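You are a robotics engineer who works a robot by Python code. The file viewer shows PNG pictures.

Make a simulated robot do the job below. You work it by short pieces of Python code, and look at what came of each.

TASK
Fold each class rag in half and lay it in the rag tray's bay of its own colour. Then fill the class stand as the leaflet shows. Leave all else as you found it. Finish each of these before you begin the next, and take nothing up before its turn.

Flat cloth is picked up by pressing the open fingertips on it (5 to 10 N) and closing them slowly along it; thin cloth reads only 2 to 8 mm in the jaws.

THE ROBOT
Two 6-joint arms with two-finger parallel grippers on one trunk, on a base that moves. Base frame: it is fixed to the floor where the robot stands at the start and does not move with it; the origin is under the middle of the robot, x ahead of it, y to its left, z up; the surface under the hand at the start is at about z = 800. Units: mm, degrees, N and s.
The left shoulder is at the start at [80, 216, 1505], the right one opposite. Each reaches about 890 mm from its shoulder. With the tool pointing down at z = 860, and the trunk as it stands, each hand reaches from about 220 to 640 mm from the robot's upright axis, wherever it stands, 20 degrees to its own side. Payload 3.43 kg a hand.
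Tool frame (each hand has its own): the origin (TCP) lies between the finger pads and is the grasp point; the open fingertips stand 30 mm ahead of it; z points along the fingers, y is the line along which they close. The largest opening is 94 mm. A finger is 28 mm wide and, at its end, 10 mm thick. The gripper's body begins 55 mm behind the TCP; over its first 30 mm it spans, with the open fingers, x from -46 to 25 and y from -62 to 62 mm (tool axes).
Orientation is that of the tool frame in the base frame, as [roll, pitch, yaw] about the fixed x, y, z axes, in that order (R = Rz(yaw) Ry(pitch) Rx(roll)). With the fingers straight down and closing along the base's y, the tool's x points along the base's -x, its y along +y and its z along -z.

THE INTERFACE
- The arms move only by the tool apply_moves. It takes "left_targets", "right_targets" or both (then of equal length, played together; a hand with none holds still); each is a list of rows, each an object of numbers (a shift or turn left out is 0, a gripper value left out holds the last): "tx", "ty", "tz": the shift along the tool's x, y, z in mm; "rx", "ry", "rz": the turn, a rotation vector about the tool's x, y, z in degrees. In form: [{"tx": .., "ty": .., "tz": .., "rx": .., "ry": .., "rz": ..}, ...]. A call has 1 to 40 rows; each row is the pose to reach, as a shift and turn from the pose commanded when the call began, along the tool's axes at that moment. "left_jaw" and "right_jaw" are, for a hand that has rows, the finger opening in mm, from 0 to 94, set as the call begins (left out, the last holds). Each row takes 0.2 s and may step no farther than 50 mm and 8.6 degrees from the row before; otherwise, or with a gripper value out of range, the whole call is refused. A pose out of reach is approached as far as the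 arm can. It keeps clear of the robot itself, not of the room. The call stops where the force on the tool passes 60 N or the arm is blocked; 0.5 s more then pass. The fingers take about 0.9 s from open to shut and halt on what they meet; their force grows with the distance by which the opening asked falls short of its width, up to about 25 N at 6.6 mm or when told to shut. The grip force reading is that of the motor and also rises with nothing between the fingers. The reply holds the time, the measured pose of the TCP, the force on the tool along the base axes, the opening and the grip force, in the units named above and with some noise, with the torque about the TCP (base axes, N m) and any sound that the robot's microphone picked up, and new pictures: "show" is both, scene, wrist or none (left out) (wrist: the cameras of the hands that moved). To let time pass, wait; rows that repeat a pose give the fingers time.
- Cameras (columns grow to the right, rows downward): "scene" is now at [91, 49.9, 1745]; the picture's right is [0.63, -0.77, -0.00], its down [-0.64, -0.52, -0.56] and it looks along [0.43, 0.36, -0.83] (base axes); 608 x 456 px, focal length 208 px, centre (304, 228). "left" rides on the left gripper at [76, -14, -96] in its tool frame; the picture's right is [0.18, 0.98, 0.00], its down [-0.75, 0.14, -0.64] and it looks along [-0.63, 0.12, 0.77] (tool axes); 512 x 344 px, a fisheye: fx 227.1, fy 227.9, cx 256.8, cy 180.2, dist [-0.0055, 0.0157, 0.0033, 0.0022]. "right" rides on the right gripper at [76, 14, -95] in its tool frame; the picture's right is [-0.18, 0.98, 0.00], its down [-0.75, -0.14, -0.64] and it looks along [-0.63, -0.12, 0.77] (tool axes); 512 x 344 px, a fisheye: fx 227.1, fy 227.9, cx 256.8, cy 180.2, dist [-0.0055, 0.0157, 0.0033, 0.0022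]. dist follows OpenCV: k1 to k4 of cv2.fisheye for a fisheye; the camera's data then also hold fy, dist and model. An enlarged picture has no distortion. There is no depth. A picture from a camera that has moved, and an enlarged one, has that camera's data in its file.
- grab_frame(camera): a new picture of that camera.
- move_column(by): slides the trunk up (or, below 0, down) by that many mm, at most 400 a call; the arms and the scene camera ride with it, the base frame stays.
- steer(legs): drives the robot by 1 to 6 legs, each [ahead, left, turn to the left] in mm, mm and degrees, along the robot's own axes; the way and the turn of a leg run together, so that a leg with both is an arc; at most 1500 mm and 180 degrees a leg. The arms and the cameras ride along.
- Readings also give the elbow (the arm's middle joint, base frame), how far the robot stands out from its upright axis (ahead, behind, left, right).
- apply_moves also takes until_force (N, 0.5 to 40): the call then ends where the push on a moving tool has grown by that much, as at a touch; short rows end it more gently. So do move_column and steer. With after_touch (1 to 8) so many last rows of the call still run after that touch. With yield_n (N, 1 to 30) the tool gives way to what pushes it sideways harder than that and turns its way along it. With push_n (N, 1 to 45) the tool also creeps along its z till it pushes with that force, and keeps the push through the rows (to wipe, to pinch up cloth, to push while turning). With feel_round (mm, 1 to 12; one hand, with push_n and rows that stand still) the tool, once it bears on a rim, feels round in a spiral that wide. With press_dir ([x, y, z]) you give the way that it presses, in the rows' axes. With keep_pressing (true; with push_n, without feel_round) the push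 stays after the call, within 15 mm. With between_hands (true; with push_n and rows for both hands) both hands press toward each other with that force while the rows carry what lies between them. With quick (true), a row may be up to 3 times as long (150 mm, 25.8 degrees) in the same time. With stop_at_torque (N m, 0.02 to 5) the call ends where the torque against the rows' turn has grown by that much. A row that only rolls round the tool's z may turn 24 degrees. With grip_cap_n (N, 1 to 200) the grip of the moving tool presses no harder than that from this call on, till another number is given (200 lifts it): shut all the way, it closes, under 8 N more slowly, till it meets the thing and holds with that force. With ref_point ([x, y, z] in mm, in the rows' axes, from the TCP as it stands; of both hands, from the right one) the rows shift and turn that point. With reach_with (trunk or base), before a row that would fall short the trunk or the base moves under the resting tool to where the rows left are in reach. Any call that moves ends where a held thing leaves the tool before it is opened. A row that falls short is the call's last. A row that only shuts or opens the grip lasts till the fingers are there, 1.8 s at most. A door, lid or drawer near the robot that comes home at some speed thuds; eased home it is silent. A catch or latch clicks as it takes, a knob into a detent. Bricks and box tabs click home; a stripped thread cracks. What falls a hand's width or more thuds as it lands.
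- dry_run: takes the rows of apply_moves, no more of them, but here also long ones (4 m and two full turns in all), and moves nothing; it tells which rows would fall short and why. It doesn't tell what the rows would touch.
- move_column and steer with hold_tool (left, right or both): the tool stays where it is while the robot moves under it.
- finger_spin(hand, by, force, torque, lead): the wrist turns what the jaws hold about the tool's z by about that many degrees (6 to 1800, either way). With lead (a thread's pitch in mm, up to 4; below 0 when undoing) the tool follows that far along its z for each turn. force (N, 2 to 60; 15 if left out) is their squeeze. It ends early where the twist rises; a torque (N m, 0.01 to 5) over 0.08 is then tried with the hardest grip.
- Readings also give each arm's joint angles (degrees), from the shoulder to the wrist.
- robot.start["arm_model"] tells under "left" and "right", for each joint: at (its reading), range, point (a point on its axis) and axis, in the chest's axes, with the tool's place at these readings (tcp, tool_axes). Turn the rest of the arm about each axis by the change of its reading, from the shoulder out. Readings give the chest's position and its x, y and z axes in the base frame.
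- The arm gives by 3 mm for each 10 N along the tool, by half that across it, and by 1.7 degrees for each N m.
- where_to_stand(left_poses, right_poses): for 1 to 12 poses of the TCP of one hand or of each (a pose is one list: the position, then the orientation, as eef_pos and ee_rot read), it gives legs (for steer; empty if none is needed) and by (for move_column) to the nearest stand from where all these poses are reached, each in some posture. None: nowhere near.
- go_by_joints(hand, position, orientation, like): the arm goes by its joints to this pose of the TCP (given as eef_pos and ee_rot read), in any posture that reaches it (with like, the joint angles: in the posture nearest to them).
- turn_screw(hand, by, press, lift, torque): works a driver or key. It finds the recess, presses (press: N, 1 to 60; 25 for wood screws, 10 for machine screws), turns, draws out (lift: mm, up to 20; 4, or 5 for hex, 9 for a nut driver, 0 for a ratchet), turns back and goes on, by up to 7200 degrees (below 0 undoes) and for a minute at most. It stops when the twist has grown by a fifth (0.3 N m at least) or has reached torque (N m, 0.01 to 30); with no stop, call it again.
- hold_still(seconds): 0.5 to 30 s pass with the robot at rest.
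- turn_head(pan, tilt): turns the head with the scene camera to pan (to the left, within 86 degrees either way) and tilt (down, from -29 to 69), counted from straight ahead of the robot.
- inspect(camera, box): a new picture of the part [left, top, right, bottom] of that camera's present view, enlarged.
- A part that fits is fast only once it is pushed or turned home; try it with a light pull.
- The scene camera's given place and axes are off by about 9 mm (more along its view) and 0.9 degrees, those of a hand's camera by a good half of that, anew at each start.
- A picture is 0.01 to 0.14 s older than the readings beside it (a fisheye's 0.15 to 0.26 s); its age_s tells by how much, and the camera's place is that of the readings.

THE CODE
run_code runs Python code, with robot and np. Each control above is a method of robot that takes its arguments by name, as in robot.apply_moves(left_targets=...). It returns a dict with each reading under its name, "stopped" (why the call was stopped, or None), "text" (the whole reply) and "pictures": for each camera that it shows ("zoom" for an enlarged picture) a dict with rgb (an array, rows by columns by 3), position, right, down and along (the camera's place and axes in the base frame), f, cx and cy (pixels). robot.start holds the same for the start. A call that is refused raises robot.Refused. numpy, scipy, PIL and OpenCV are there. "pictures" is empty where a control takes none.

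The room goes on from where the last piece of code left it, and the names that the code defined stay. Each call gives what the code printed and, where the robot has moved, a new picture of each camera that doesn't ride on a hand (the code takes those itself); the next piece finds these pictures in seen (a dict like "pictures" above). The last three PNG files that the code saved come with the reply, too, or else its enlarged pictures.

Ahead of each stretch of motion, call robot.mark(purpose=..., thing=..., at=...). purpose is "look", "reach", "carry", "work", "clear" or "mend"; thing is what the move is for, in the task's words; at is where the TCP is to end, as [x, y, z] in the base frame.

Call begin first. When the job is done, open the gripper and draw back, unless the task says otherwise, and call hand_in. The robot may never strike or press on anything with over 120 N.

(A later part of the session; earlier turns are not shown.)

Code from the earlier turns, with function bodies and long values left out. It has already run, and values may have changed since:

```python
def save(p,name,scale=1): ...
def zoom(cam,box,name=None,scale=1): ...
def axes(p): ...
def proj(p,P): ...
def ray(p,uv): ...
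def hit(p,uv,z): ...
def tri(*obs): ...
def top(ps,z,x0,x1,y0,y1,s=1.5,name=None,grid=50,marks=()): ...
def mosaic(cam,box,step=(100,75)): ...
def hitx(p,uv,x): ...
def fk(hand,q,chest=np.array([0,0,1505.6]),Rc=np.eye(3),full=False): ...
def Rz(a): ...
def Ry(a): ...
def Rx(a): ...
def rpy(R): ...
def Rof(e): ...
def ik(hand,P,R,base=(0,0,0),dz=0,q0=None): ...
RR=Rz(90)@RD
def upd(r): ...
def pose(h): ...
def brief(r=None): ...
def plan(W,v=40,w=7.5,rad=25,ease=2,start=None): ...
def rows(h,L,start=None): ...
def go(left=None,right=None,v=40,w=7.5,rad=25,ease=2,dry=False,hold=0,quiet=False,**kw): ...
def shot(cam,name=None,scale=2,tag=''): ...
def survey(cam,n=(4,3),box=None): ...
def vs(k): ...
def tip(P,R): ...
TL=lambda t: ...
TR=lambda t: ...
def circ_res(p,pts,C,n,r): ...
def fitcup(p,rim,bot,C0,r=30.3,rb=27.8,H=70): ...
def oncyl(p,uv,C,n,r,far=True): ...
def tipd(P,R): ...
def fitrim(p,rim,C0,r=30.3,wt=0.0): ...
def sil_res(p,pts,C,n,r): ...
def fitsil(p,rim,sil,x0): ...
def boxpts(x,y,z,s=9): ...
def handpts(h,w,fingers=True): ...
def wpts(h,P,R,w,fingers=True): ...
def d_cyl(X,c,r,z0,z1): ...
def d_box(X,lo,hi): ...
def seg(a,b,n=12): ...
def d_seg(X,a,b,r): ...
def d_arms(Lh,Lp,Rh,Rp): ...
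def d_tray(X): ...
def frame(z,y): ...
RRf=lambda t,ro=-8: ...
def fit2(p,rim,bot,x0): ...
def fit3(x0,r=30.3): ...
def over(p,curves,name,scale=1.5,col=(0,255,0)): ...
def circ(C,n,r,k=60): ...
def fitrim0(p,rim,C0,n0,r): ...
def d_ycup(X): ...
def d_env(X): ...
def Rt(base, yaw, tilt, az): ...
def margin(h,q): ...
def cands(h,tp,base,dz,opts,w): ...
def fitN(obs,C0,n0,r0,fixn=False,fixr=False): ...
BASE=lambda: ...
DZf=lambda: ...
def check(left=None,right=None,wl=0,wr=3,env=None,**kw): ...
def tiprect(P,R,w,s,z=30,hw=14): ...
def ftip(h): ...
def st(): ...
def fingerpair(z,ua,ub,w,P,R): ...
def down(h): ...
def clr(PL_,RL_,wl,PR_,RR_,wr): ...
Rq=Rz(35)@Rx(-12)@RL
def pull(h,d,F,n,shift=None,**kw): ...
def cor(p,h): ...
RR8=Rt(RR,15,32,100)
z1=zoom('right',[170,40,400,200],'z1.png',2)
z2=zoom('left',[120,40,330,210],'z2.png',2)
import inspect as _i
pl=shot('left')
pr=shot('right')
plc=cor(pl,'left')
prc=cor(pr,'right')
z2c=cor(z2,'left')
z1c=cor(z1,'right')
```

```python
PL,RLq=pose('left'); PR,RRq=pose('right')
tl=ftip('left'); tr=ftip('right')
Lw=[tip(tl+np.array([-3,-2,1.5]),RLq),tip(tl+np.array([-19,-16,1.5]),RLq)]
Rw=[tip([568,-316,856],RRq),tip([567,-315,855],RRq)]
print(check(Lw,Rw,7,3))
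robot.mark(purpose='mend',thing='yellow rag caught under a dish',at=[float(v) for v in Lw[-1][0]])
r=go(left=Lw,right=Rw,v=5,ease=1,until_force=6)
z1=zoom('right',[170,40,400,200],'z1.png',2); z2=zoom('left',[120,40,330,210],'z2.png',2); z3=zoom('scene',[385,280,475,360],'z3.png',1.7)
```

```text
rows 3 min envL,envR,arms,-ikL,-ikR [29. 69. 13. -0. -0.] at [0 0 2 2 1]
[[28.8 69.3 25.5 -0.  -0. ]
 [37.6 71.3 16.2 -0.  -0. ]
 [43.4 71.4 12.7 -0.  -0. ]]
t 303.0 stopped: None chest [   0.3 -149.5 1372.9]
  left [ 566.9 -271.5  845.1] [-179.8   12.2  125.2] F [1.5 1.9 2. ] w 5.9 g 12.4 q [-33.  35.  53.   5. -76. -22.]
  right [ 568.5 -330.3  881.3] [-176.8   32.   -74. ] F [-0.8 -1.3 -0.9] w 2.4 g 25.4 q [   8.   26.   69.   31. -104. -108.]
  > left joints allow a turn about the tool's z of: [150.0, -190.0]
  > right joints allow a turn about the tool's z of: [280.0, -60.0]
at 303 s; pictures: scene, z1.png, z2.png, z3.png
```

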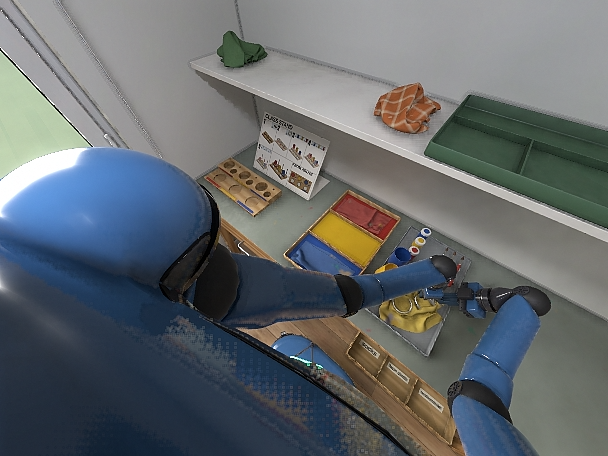

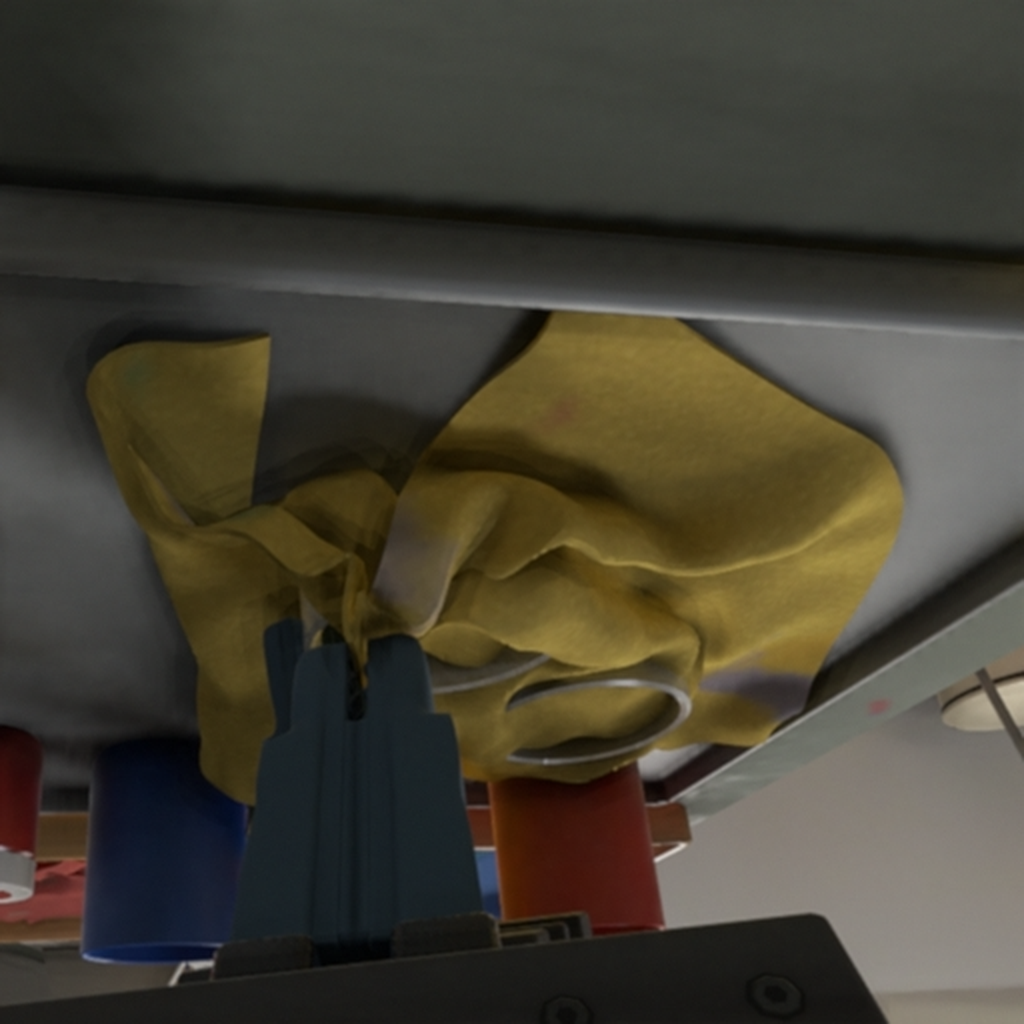

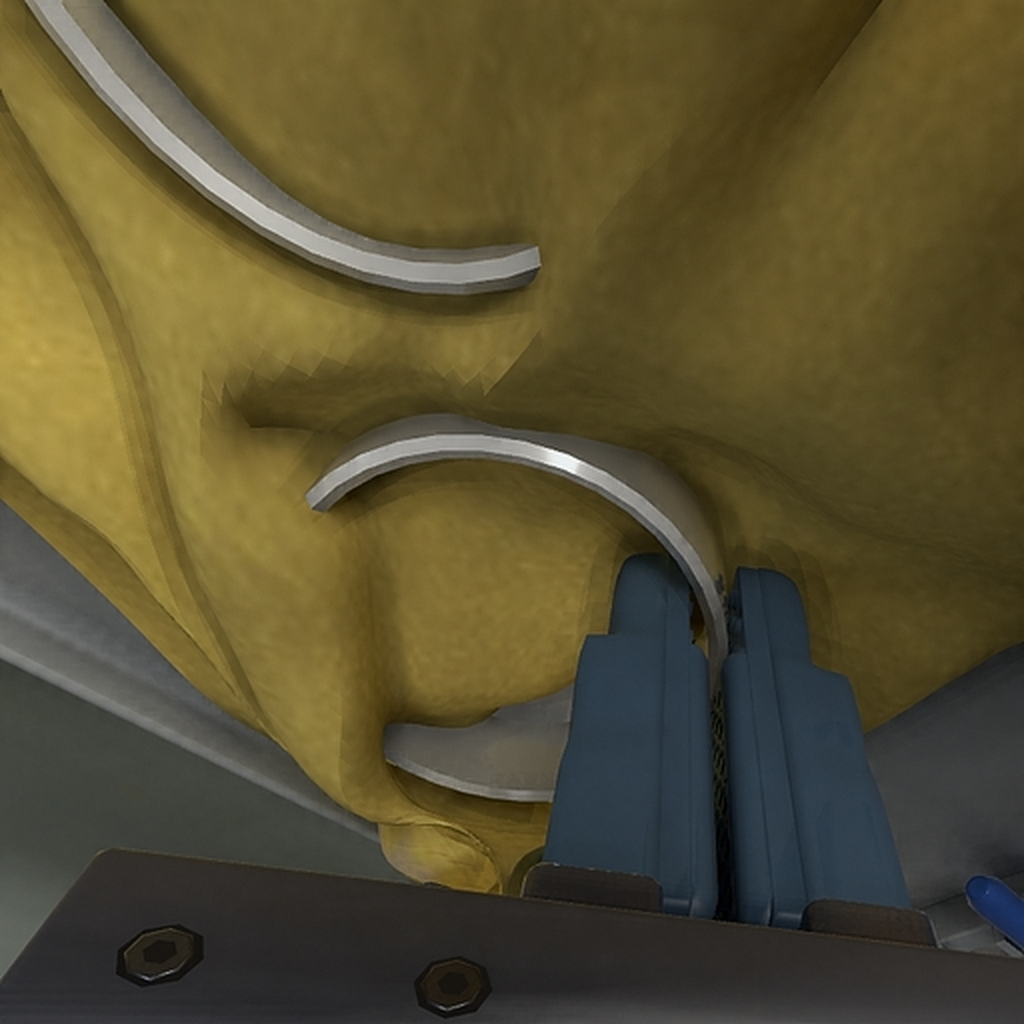

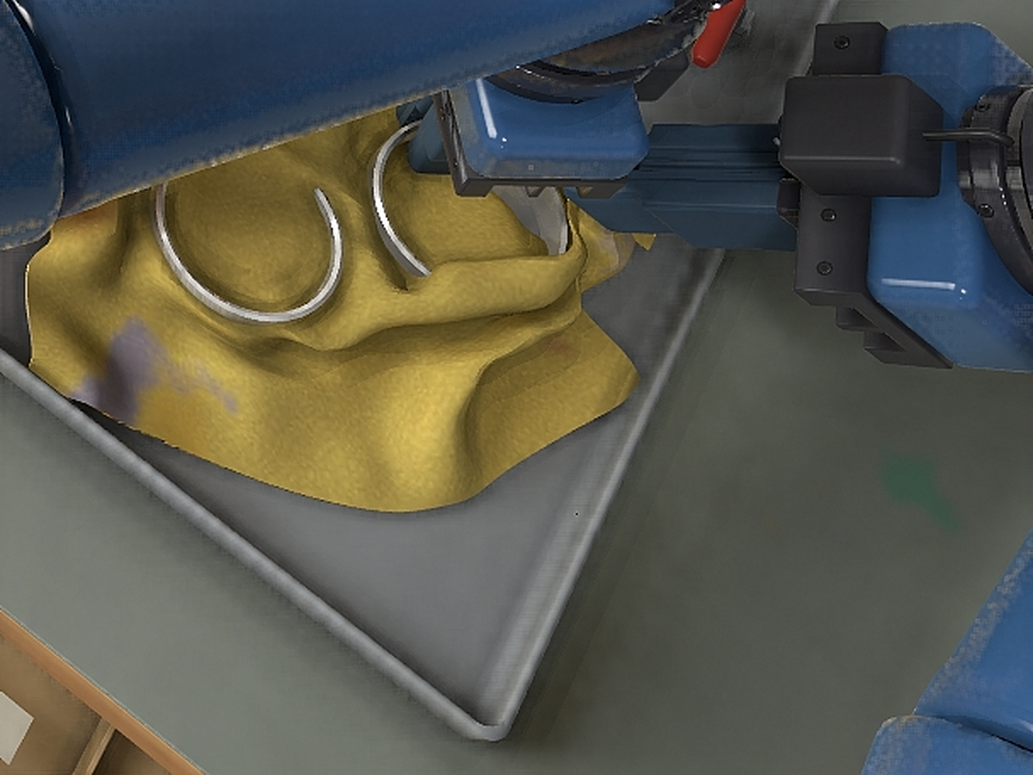

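```python
import dis,io
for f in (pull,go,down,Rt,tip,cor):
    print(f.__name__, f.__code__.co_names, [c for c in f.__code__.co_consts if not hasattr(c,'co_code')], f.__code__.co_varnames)
s=io.StringIO(); dis.dis(pull,file=s); print(' '.join(l.split('(')[-1].rstrip(')') if '(' in l else l.split()[1] if len(l.split())>1 else '' for l in s.getvalue().splitlines()))
```

```text
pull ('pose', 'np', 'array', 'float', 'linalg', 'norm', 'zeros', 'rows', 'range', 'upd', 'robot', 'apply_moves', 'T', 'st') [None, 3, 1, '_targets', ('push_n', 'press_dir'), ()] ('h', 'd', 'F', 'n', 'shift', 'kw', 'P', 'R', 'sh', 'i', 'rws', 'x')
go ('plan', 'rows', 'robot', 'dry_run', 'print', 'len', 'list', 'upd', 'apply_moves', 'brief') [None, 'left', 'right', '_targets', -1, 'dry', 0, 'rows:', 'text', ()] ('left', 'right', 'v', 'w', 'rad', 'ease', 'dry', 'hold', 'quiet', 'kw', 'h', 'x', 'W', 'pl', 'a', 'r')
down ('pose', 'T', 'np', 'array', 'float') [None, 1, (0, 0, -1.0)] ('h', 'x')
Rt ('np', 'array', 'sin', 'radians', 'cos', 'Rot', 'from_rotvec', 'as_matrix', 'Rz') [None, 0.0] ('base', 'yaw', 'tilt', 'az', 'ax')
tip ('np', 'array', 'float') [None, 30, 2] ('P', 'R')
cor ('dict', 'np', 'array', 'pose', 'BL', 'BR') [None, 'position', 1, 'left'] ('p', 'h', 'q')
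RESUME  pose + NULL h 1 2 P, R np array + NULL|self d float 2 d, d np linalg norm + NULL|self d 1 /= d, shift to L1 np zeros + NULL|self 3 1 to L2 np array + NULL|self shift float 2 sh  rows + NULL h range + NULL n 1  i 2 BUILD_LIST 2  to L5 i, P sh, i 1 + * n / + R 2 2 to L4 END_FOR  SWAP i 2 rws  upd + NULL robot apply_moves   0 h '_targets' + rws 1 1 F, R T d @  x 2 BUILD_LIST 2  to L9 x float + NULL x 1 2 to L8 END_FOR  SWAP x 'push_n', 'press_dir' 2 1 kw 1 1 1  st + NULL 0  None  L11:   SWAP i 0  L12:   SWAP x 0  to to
at 303 s; pictures: none, as the robot has not moved
```

```python
PL,RLq=pose('left'); PR,RRq=pose('right')
tl=ftip('left'); tr=ftip('right')
d=np.array([0.08,-0.33,0.94]); d/=np.linalg.norm(d)
Rw=[tip(tr+35*d,RRq)]
Lw=[tip(tl+np.array([0,0,-2.0]),RLq)]
print(check(Lw,Rw,7,3,v=3))
robot.mark(purpose='mend',thing='yellow rag caught under a dish',at=[float(v) for v in Rw[-1][0]])
r=go(left=Lw,v=1,ease=0,left_jaw=0,grip_cap_n=20,hold=1)
r=go(right=Rw,v=3,ease=0,until_force=19)
z1=zoom('right',[170,40,400,200],'z1.png',2); z2=zoom('left',[120,40,330,210],'z2.png',2); z3=zoom('scene',[385,280,475,360],'z3.png',1.7)
```

```text
rows 14 min envL,envR,arms,-ikL,-ikR [44. 73. 11. -0. -0.] at [13  0 13  5  4]
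[[43.9 73.3 11.8 -0.  -0. ]
 [43.9 74.2 13.  -0.  -0. ]
 [43.9 75.  14.5 -0.  -0. ]
 [43.8 75.9 15.8 -0.  -0. ]
 [43.8 76.9 15.3 -0.  -0. ]
 [43.8 77.9 14.4 -0.  -0. ]
 [43.8 79.  14.1 -0.  -0. ]
 [43.7 80.2 13.1 -0.  -0. ]
 [43.7 81.5 12.6 -0.  -0. ]
 [43.7 82.9 11.8 -0.  -0. ]
 [43.7 84.3 11.2 -0.  -0. ]
 [43.6 85.8 11.4 -0.  -0. ]
 [43.6 86.8 11.3 -0.  -0. ]
 [43.6 87.3 11.1 -0.  -0. ]]
t 303.6 stopped: None chest [   0.1 -149.3 1373. ]
  left [ 567.  -271.6  844.8] [-179.9   12.3  125.2] F [3.2 2.4 3.3] w 6.1 g 23.5 q [-33.  35.  53.   5. -76. -22.]
  right [ 568.6 -330.2  881.6] [-176.8   32.   -74. ] F [-1.5 -0.9 -1.5] w 2.4 g 24.5 q [   8.   26.   69.   31. -104. -108.]
  > left joints allow a turn about the tool's z of: [150.0, -190.0]
t 306.4 stopped: None chest [   0.4 -149.5 1372.9]
  left [ 568.9 -274.2  847.6] [-179.4   13.3  125.7] F [ 3.4 -0.1  8.6] w 7.4 g 24.4 q [-33.  34.  54.   6. -76. -22.]
  right [ 569.7 -341.3  909.4] [-177.    32.1  -74.2] F [ -3.2   0.  -10.4] w 2.2 g 24.9 q [   9.   27.   73.   32. -109. -106.]
  > right joints allow a turn about the tool's z of: [270.0, -60.0]
at 306 s; pictures: scene, z1.png, z2.png, z3.png
```

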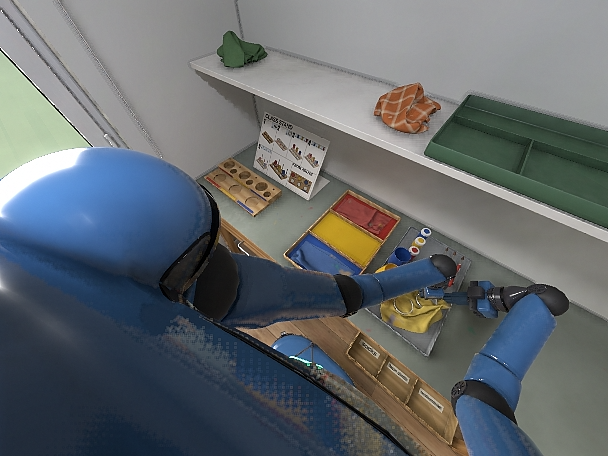

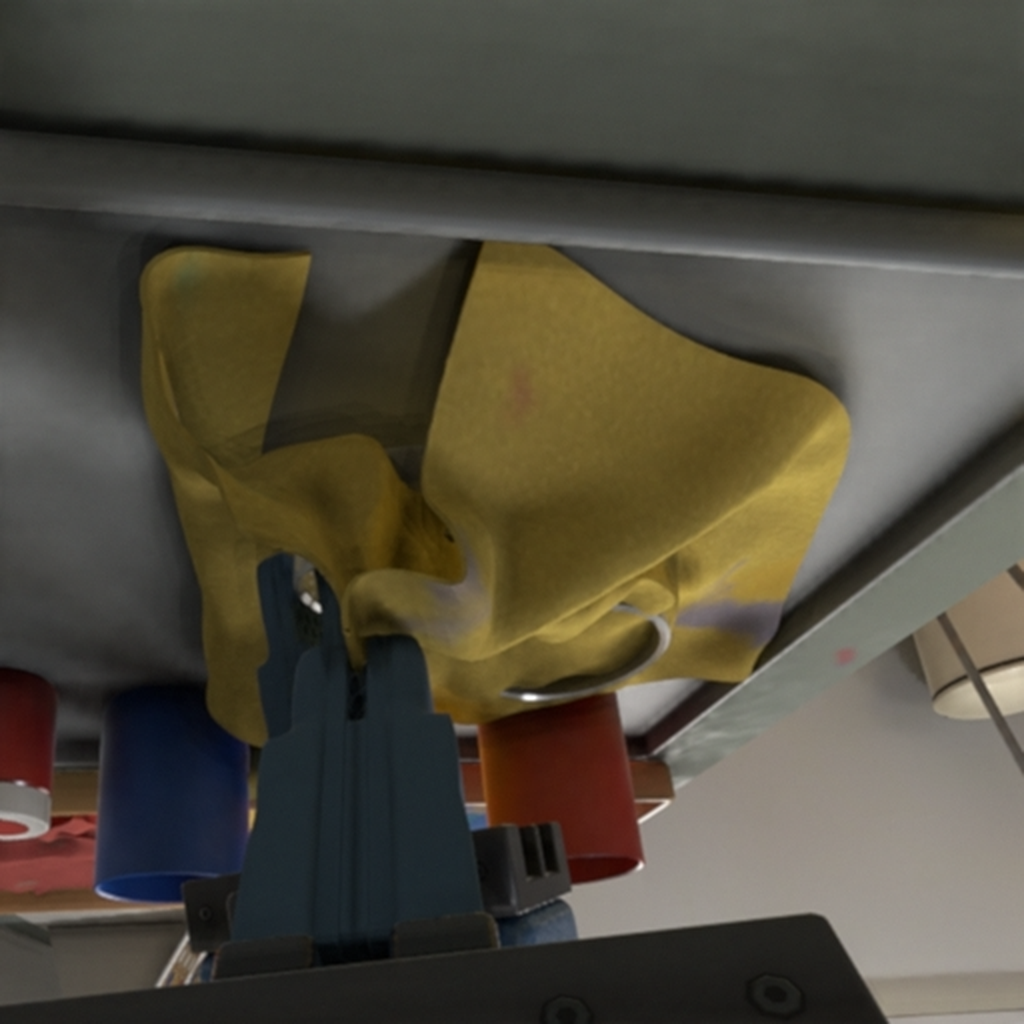

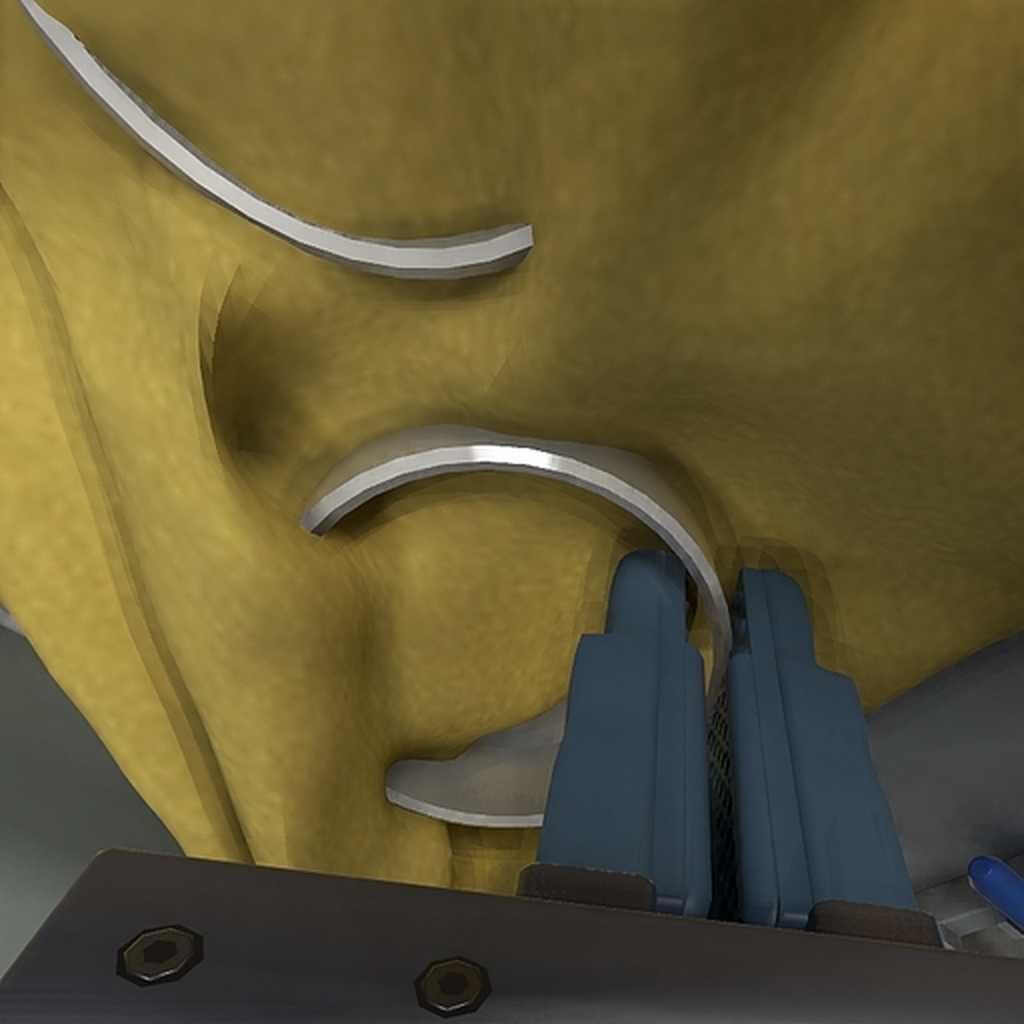

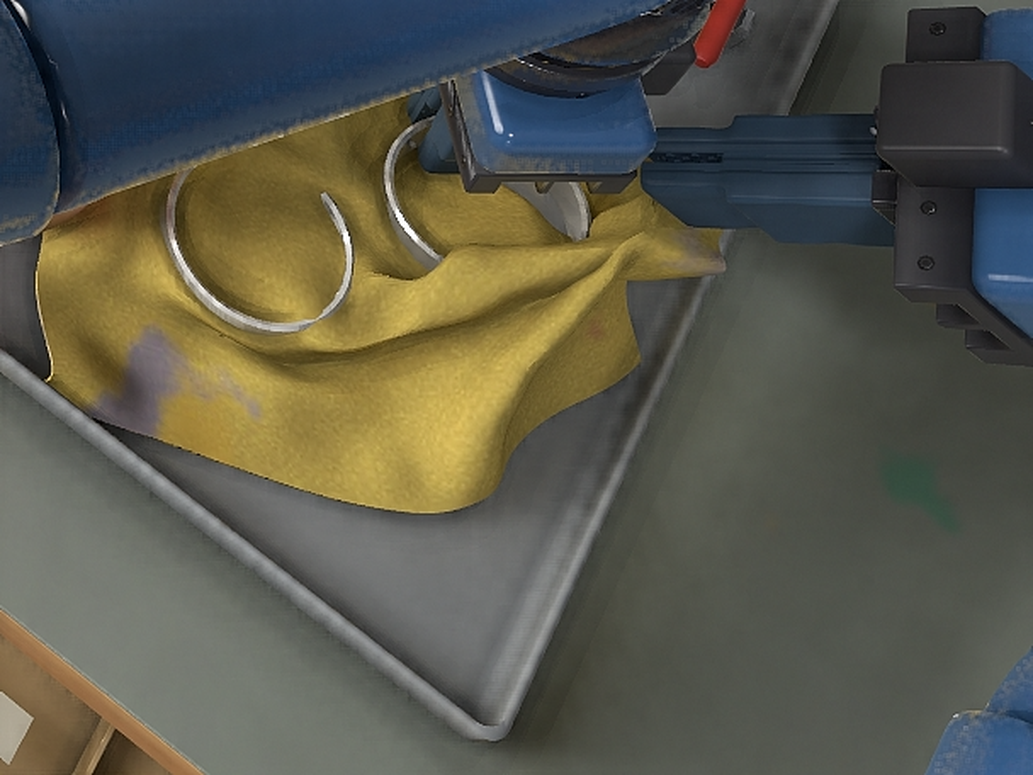

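```python
r=upd(robot.hold_still(seconds=0.5)); st()
z1=zoom('right',[215,105,285,175],'z1.png',2); z2=zoom('left',[165,120,265,200],'z2.png',2)
z1c=cor(z1,'right'); z2c=cor(z2,'left')
print(z1['rgb'].shape, z2['rgb'].shape)
top([z2c],808,490,610,-350,-240,s=8,name='t1.png',grid=10)
```

```text
t 306.9 None | L tip [ 572.7 -280.   818.3] F [3.8, -0.1, 9.5] w 7.4 | R tip [ 566.9 -325.6  884. ] F [-2.4, 0.1, -10.7] w 2.2
(512, 512, 3) (512, 512, 3)
at 307 s; pictures: scene, z1.png, z2.png, t1.png
```

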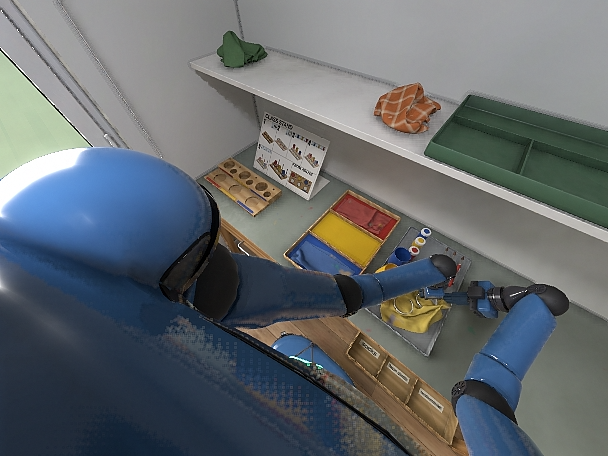

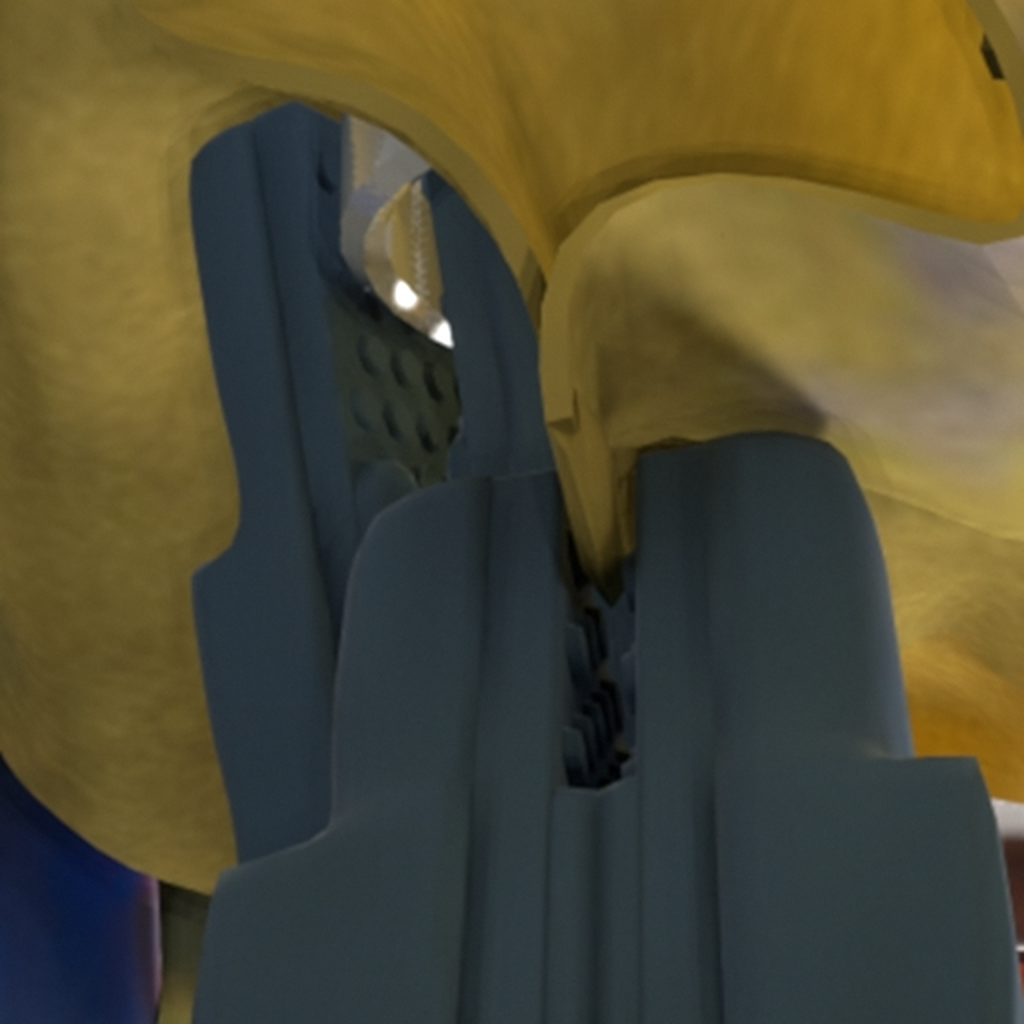

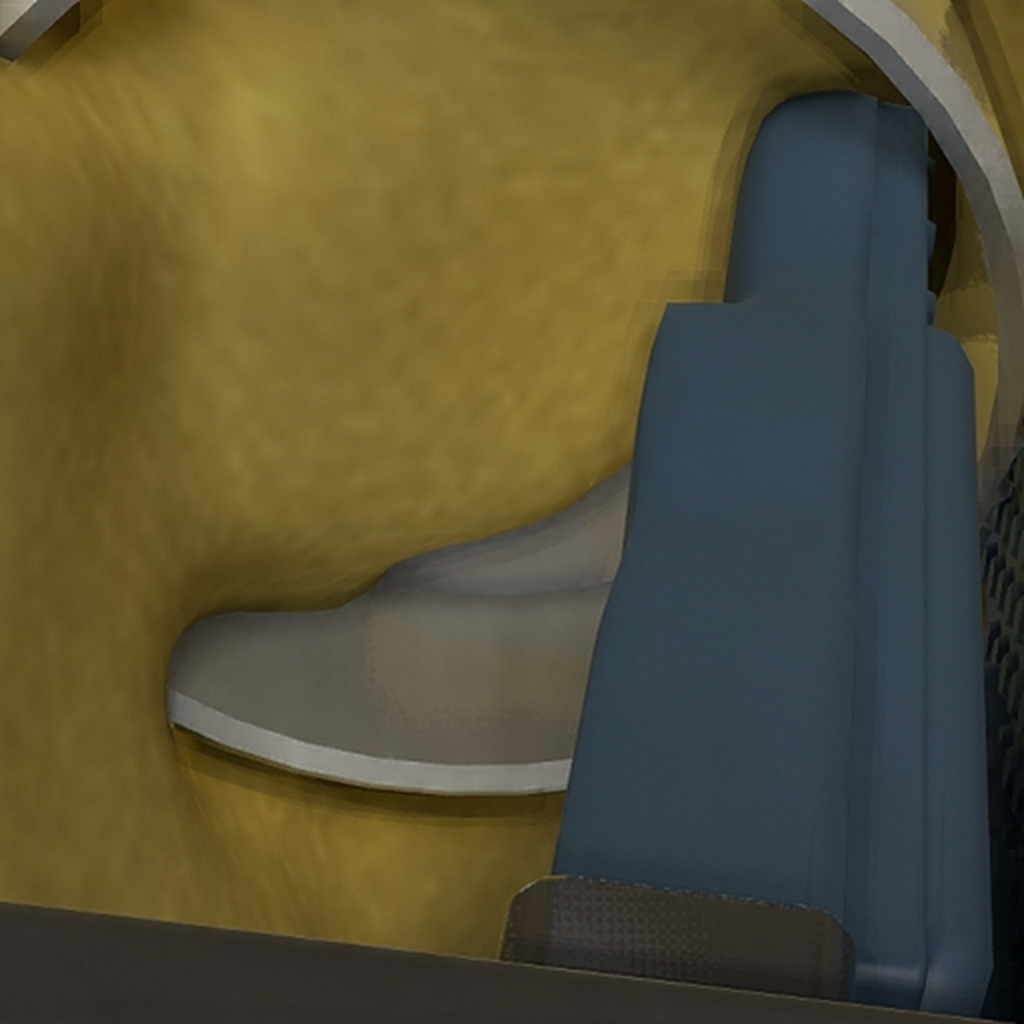

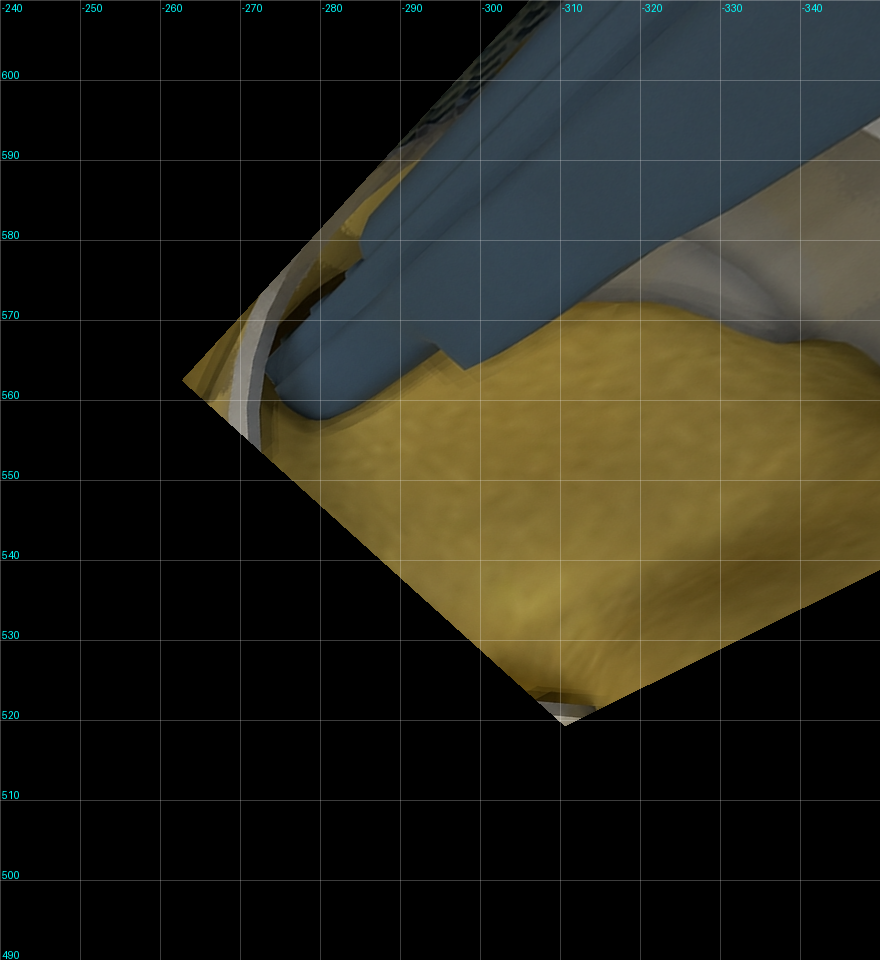

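```python
PR,RRq=pose('right'); tr=ftip('right')
d=np.array([0.35,-0.2,0.92]); d/=np.linalg.norm(d)
Rw=[tip(tr+24*d,RRq)]
robot.mark(purpose='mend',thing='yellow rag caught under a dish',at=[float(v) for v in Rw[-1][0]])
r=go(right=Rw,v=2.5,ease=0,until_force=10)
z1=zoom('right',[170,40,400,200],'z1.png',2); z2=zoom('left',[120,40,330,210],'z2.png',2); z3=zoom('scene',[385,280,475,360],'z3.png',1.7)
```

```text
t 309.8 stopped: stopped in row 10 (right hand): the force on the tool changed by as much as was asked; the commanded pose now lies on the row's line, as far along as the tool got chest [   0.3 -149.5 1372.9]
  left [ 575.  -276.9  856.8] [-178.4   15.   126.6] F [ 4.4 -0.3  6.8] w 6.2 g 23.8 q [-32.  35.  55.   7. -76. -22.]
  right [ 573.9 -342.7  924.5] [-177.5   31.9  -74.1] F [-3.7  1.1 -9.1] w 2.2 g 25.4 q [  10.   28.   74.   32. -111. -105.]
  > right joints allow a turn about the tool's z of: [270.0, -60.0]
  > stopped in row 10 (right hand): the force on the tool changed by as much as was asked; the commanded pose now lies on the row's line, as far along as the tool got
at 310 s; pictures: scene, z1.png, z2.png, z3.png
```

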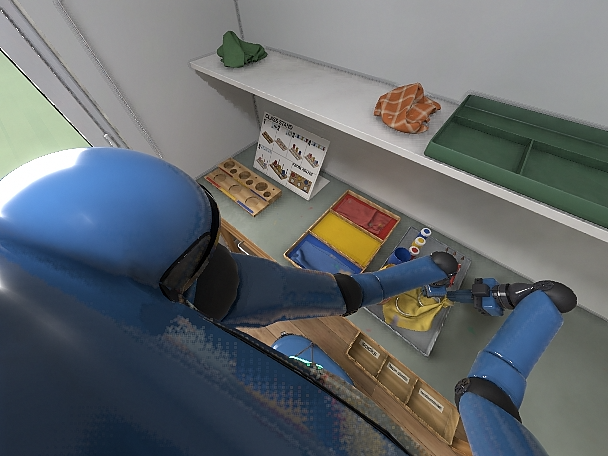

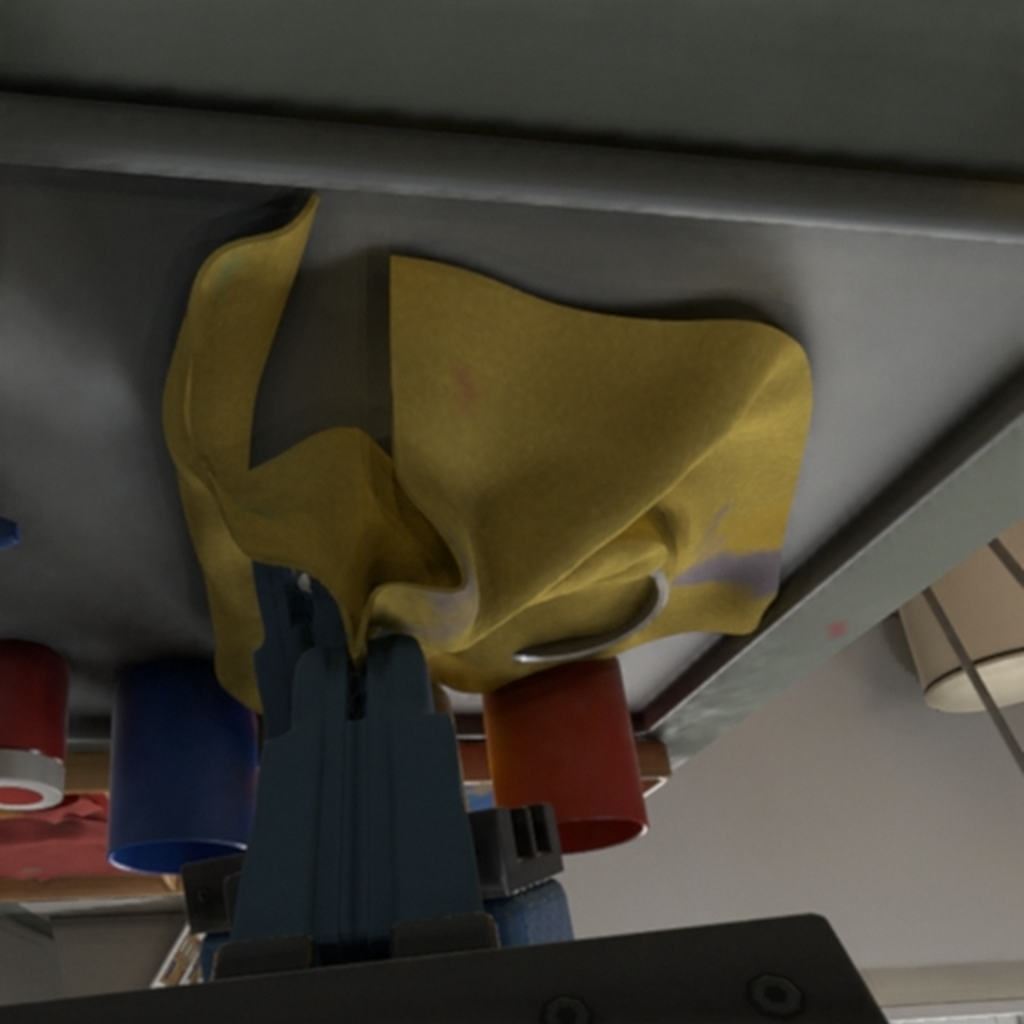

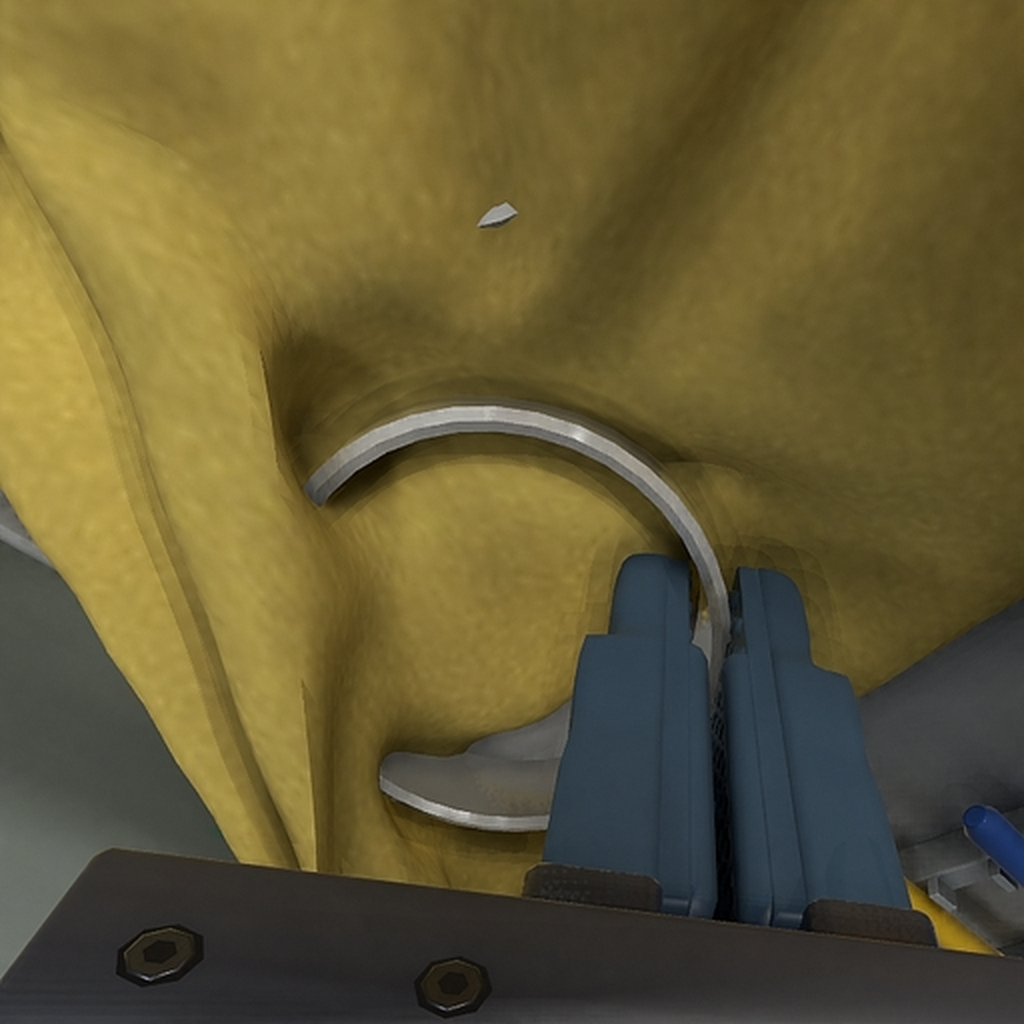

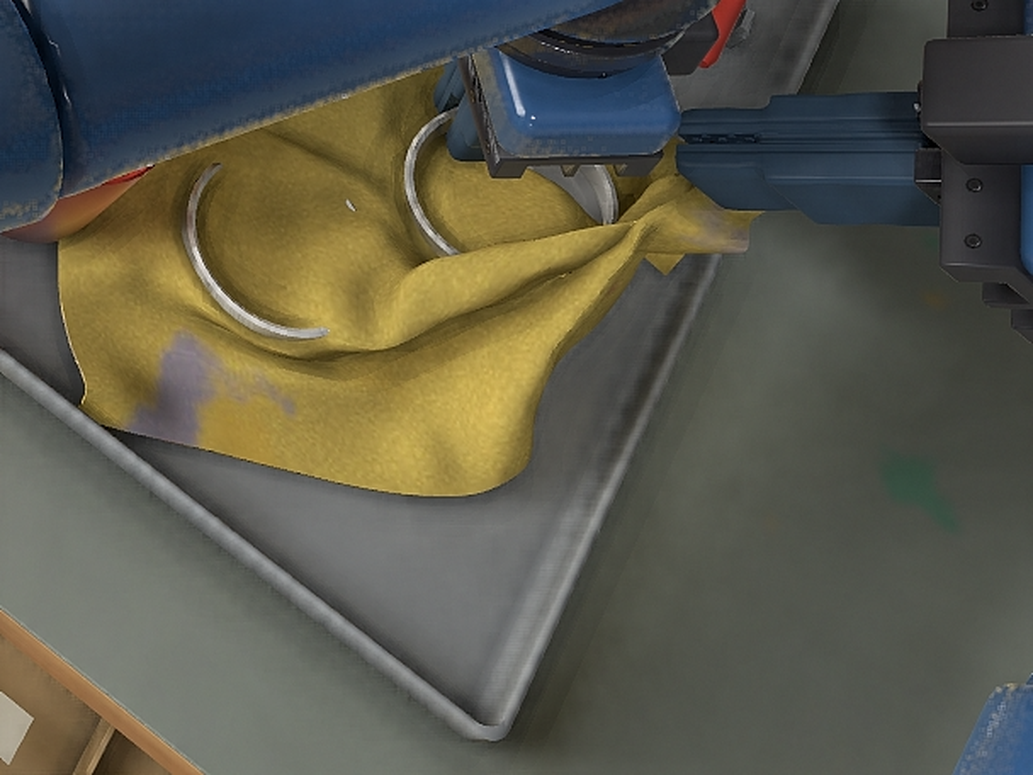

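```python
PR,RRq=pose('right'); tr=ftip('right'); print(ftip('left'))
Lw=[tip([573,-277,816],Rq),tip([572,-276,815.0],Rq)]
Rw=[tip([562,-335,868],RR8),tip([553,-358,828],RR8)]
print(check(Lw,Rw,7,3,v=15)[-1])
robot.mark(purpose='mend',thing='yellow rag caught under a dish',at=[float(v) for v in Rw[-1][0]])
r=go(left=Lw,right=Rw,v=15,ease=1)
Rn=Rt(RR,15,32,100)
Rw2=[tip([553,-360,831],RR8),tip([562,-368,858],RR8),tip([596,-352,868],Rn)]
r=go(right=Rw2,v=14,ease=1,right_jaw=30,rad=12)
z1=zoom('right',[170,40,400,200],'z1.png',2); z2=zoom('left',[120,40,330,210],'z2.png',2); z3=zoom('scene',[385,280,475,360],'z3.png',1.7)
```

```text
[ 579.  -283.6  827.8]
rows 8 min envL,envR,arms,-ikL,-ikR [43. 79. 13. -0. -0.] at [7 5 0 4 0]
[43.3 80.5 47.3 -0.  -0. ]
t 312.0 stopped: None chest [  -0.3 -149.5 1372.9]
  left [ 567.3 -272.9  846.8] [179.7  11.7 125.2] F [ 5.  -7.3  7.5] w 5.7 g 23.1 q [-34.  35.  52.   4. -76. -22.]
  right [ 559.5 -373.1  857. ] [-176.3   32.3  -73.9] F [-2.8  3.8  2.2] w 2.2 g 24.7 q [  13.   26.   64.   30. -102. -115.]
  > left joints allow a turn about the tool's z of: [150.0, -190.0]
  > right joints allow a turn about the tool's z of: [280.0, -50.0]
t 313.7 stopped: None chest [  -0.4 -149.5 1373. ]
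  left [ 566.6 -271.8  846.1] [179.9  11.5 124.8] F [ 1.4 -1.5  8.1] w 5.7 g 22.6 q [-34.  35.  53.   4. -77. -22.]
  right [ 596.3 -370.   893.9] [-176.5   31.7  -74. ] F [ 0.  -0.3  0.2] w 30.1 g 0.1 q [  12.   33.   60.   30. -104. -112.]
  > right joints allow a turn about the tool's z of: [280.0, -60.0]
at 314 s; pictures: scene, z1.png, z2.png, z3.png
```

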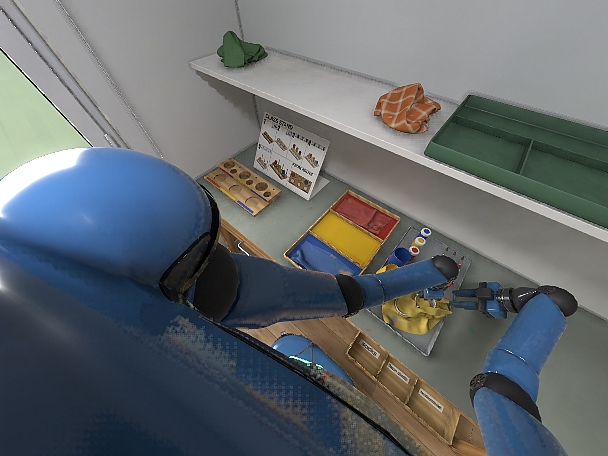

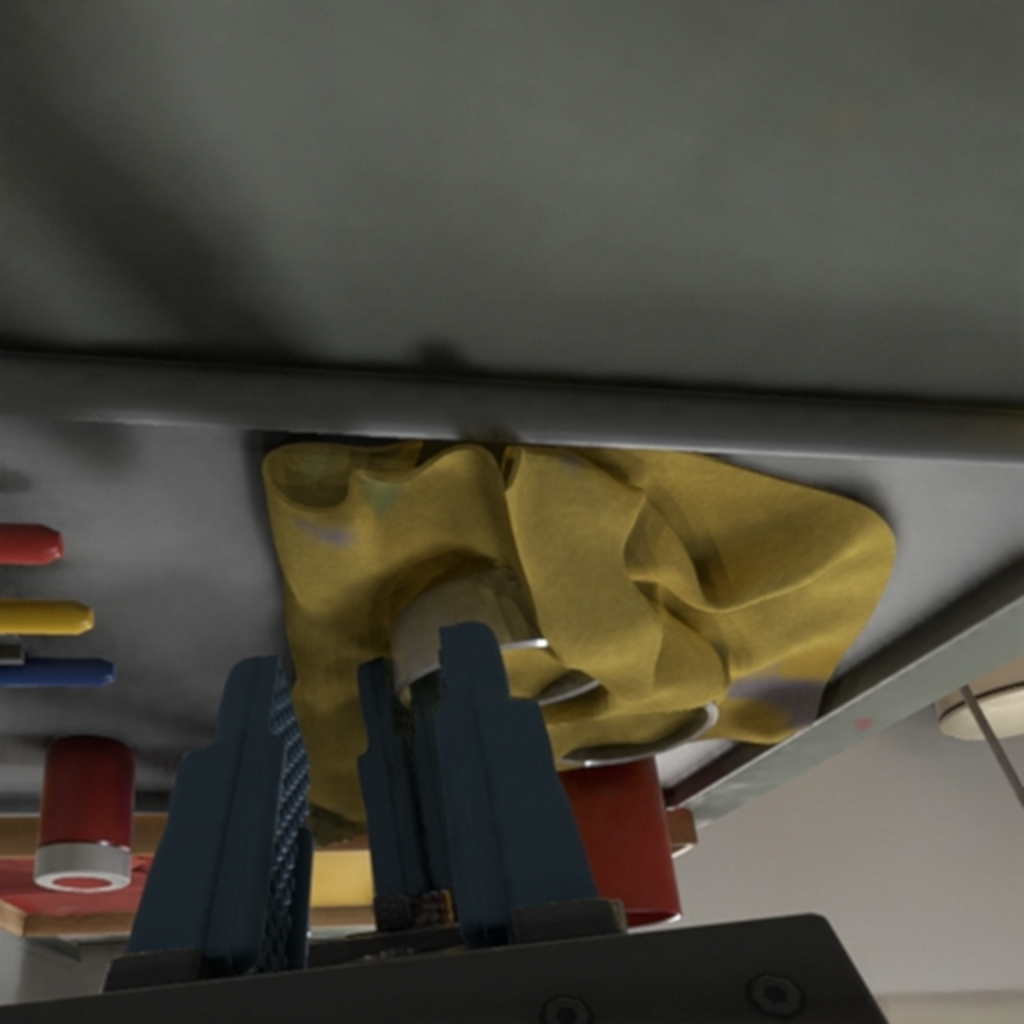

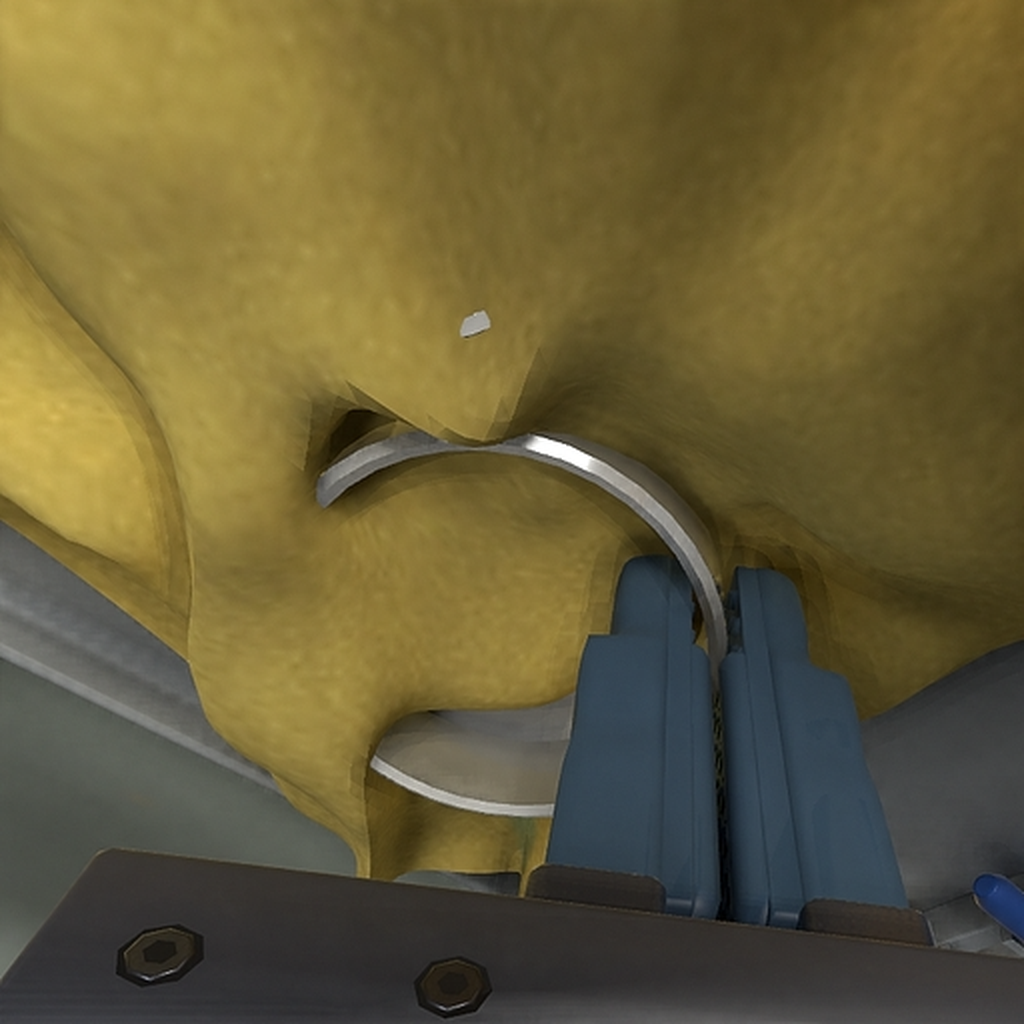

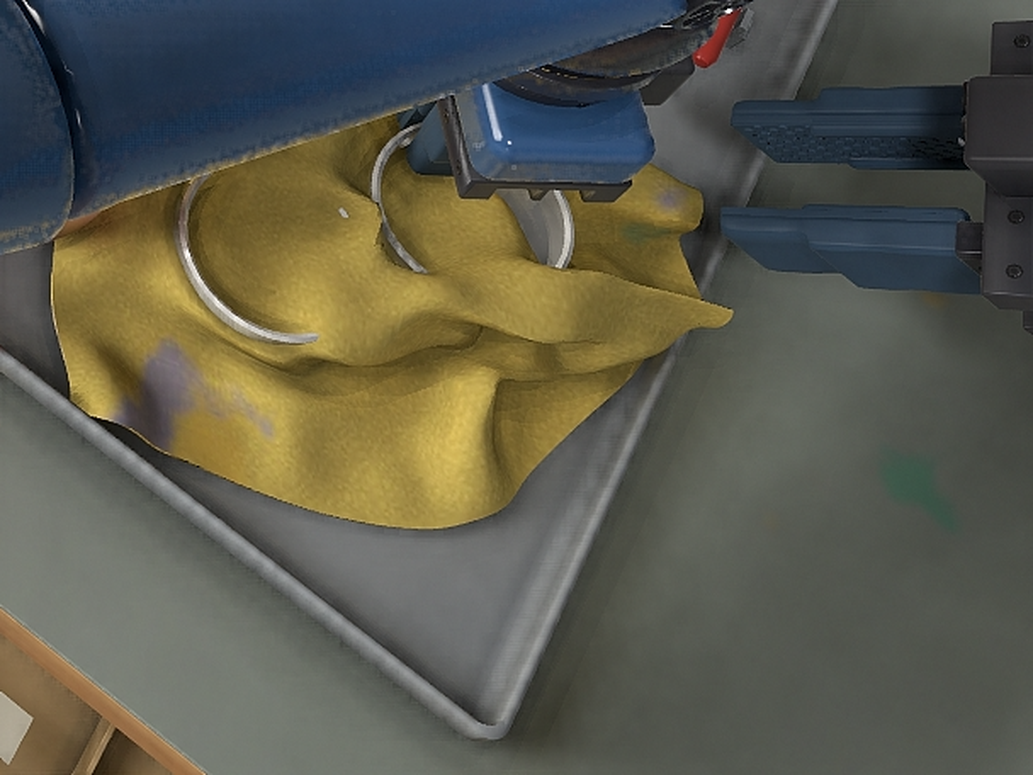

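```python
z1=zoom('right',[195,85,315,185],'z1.png',2)
z1c=cor(z1,'right'); z2c=cor(z2,'left')
top([z1c],808,510,670,-380,-240,s=6,name='t1.png',grid=10)
top([z2c],808,510,670,-380,-240,s=6,name='t2.png',grid=10)
st()
```

```text
t 313.7 None | L tip [ 570.1 -276.7  816.7] F [1.4, -1.5, 8.1] w 5.7 | R tip [ 593.7 -354.4  868.4] F [0.0, -0.3, 0.2] w 30.1
at 314 s; pictures: z1.png, t1.png, t2.png
```

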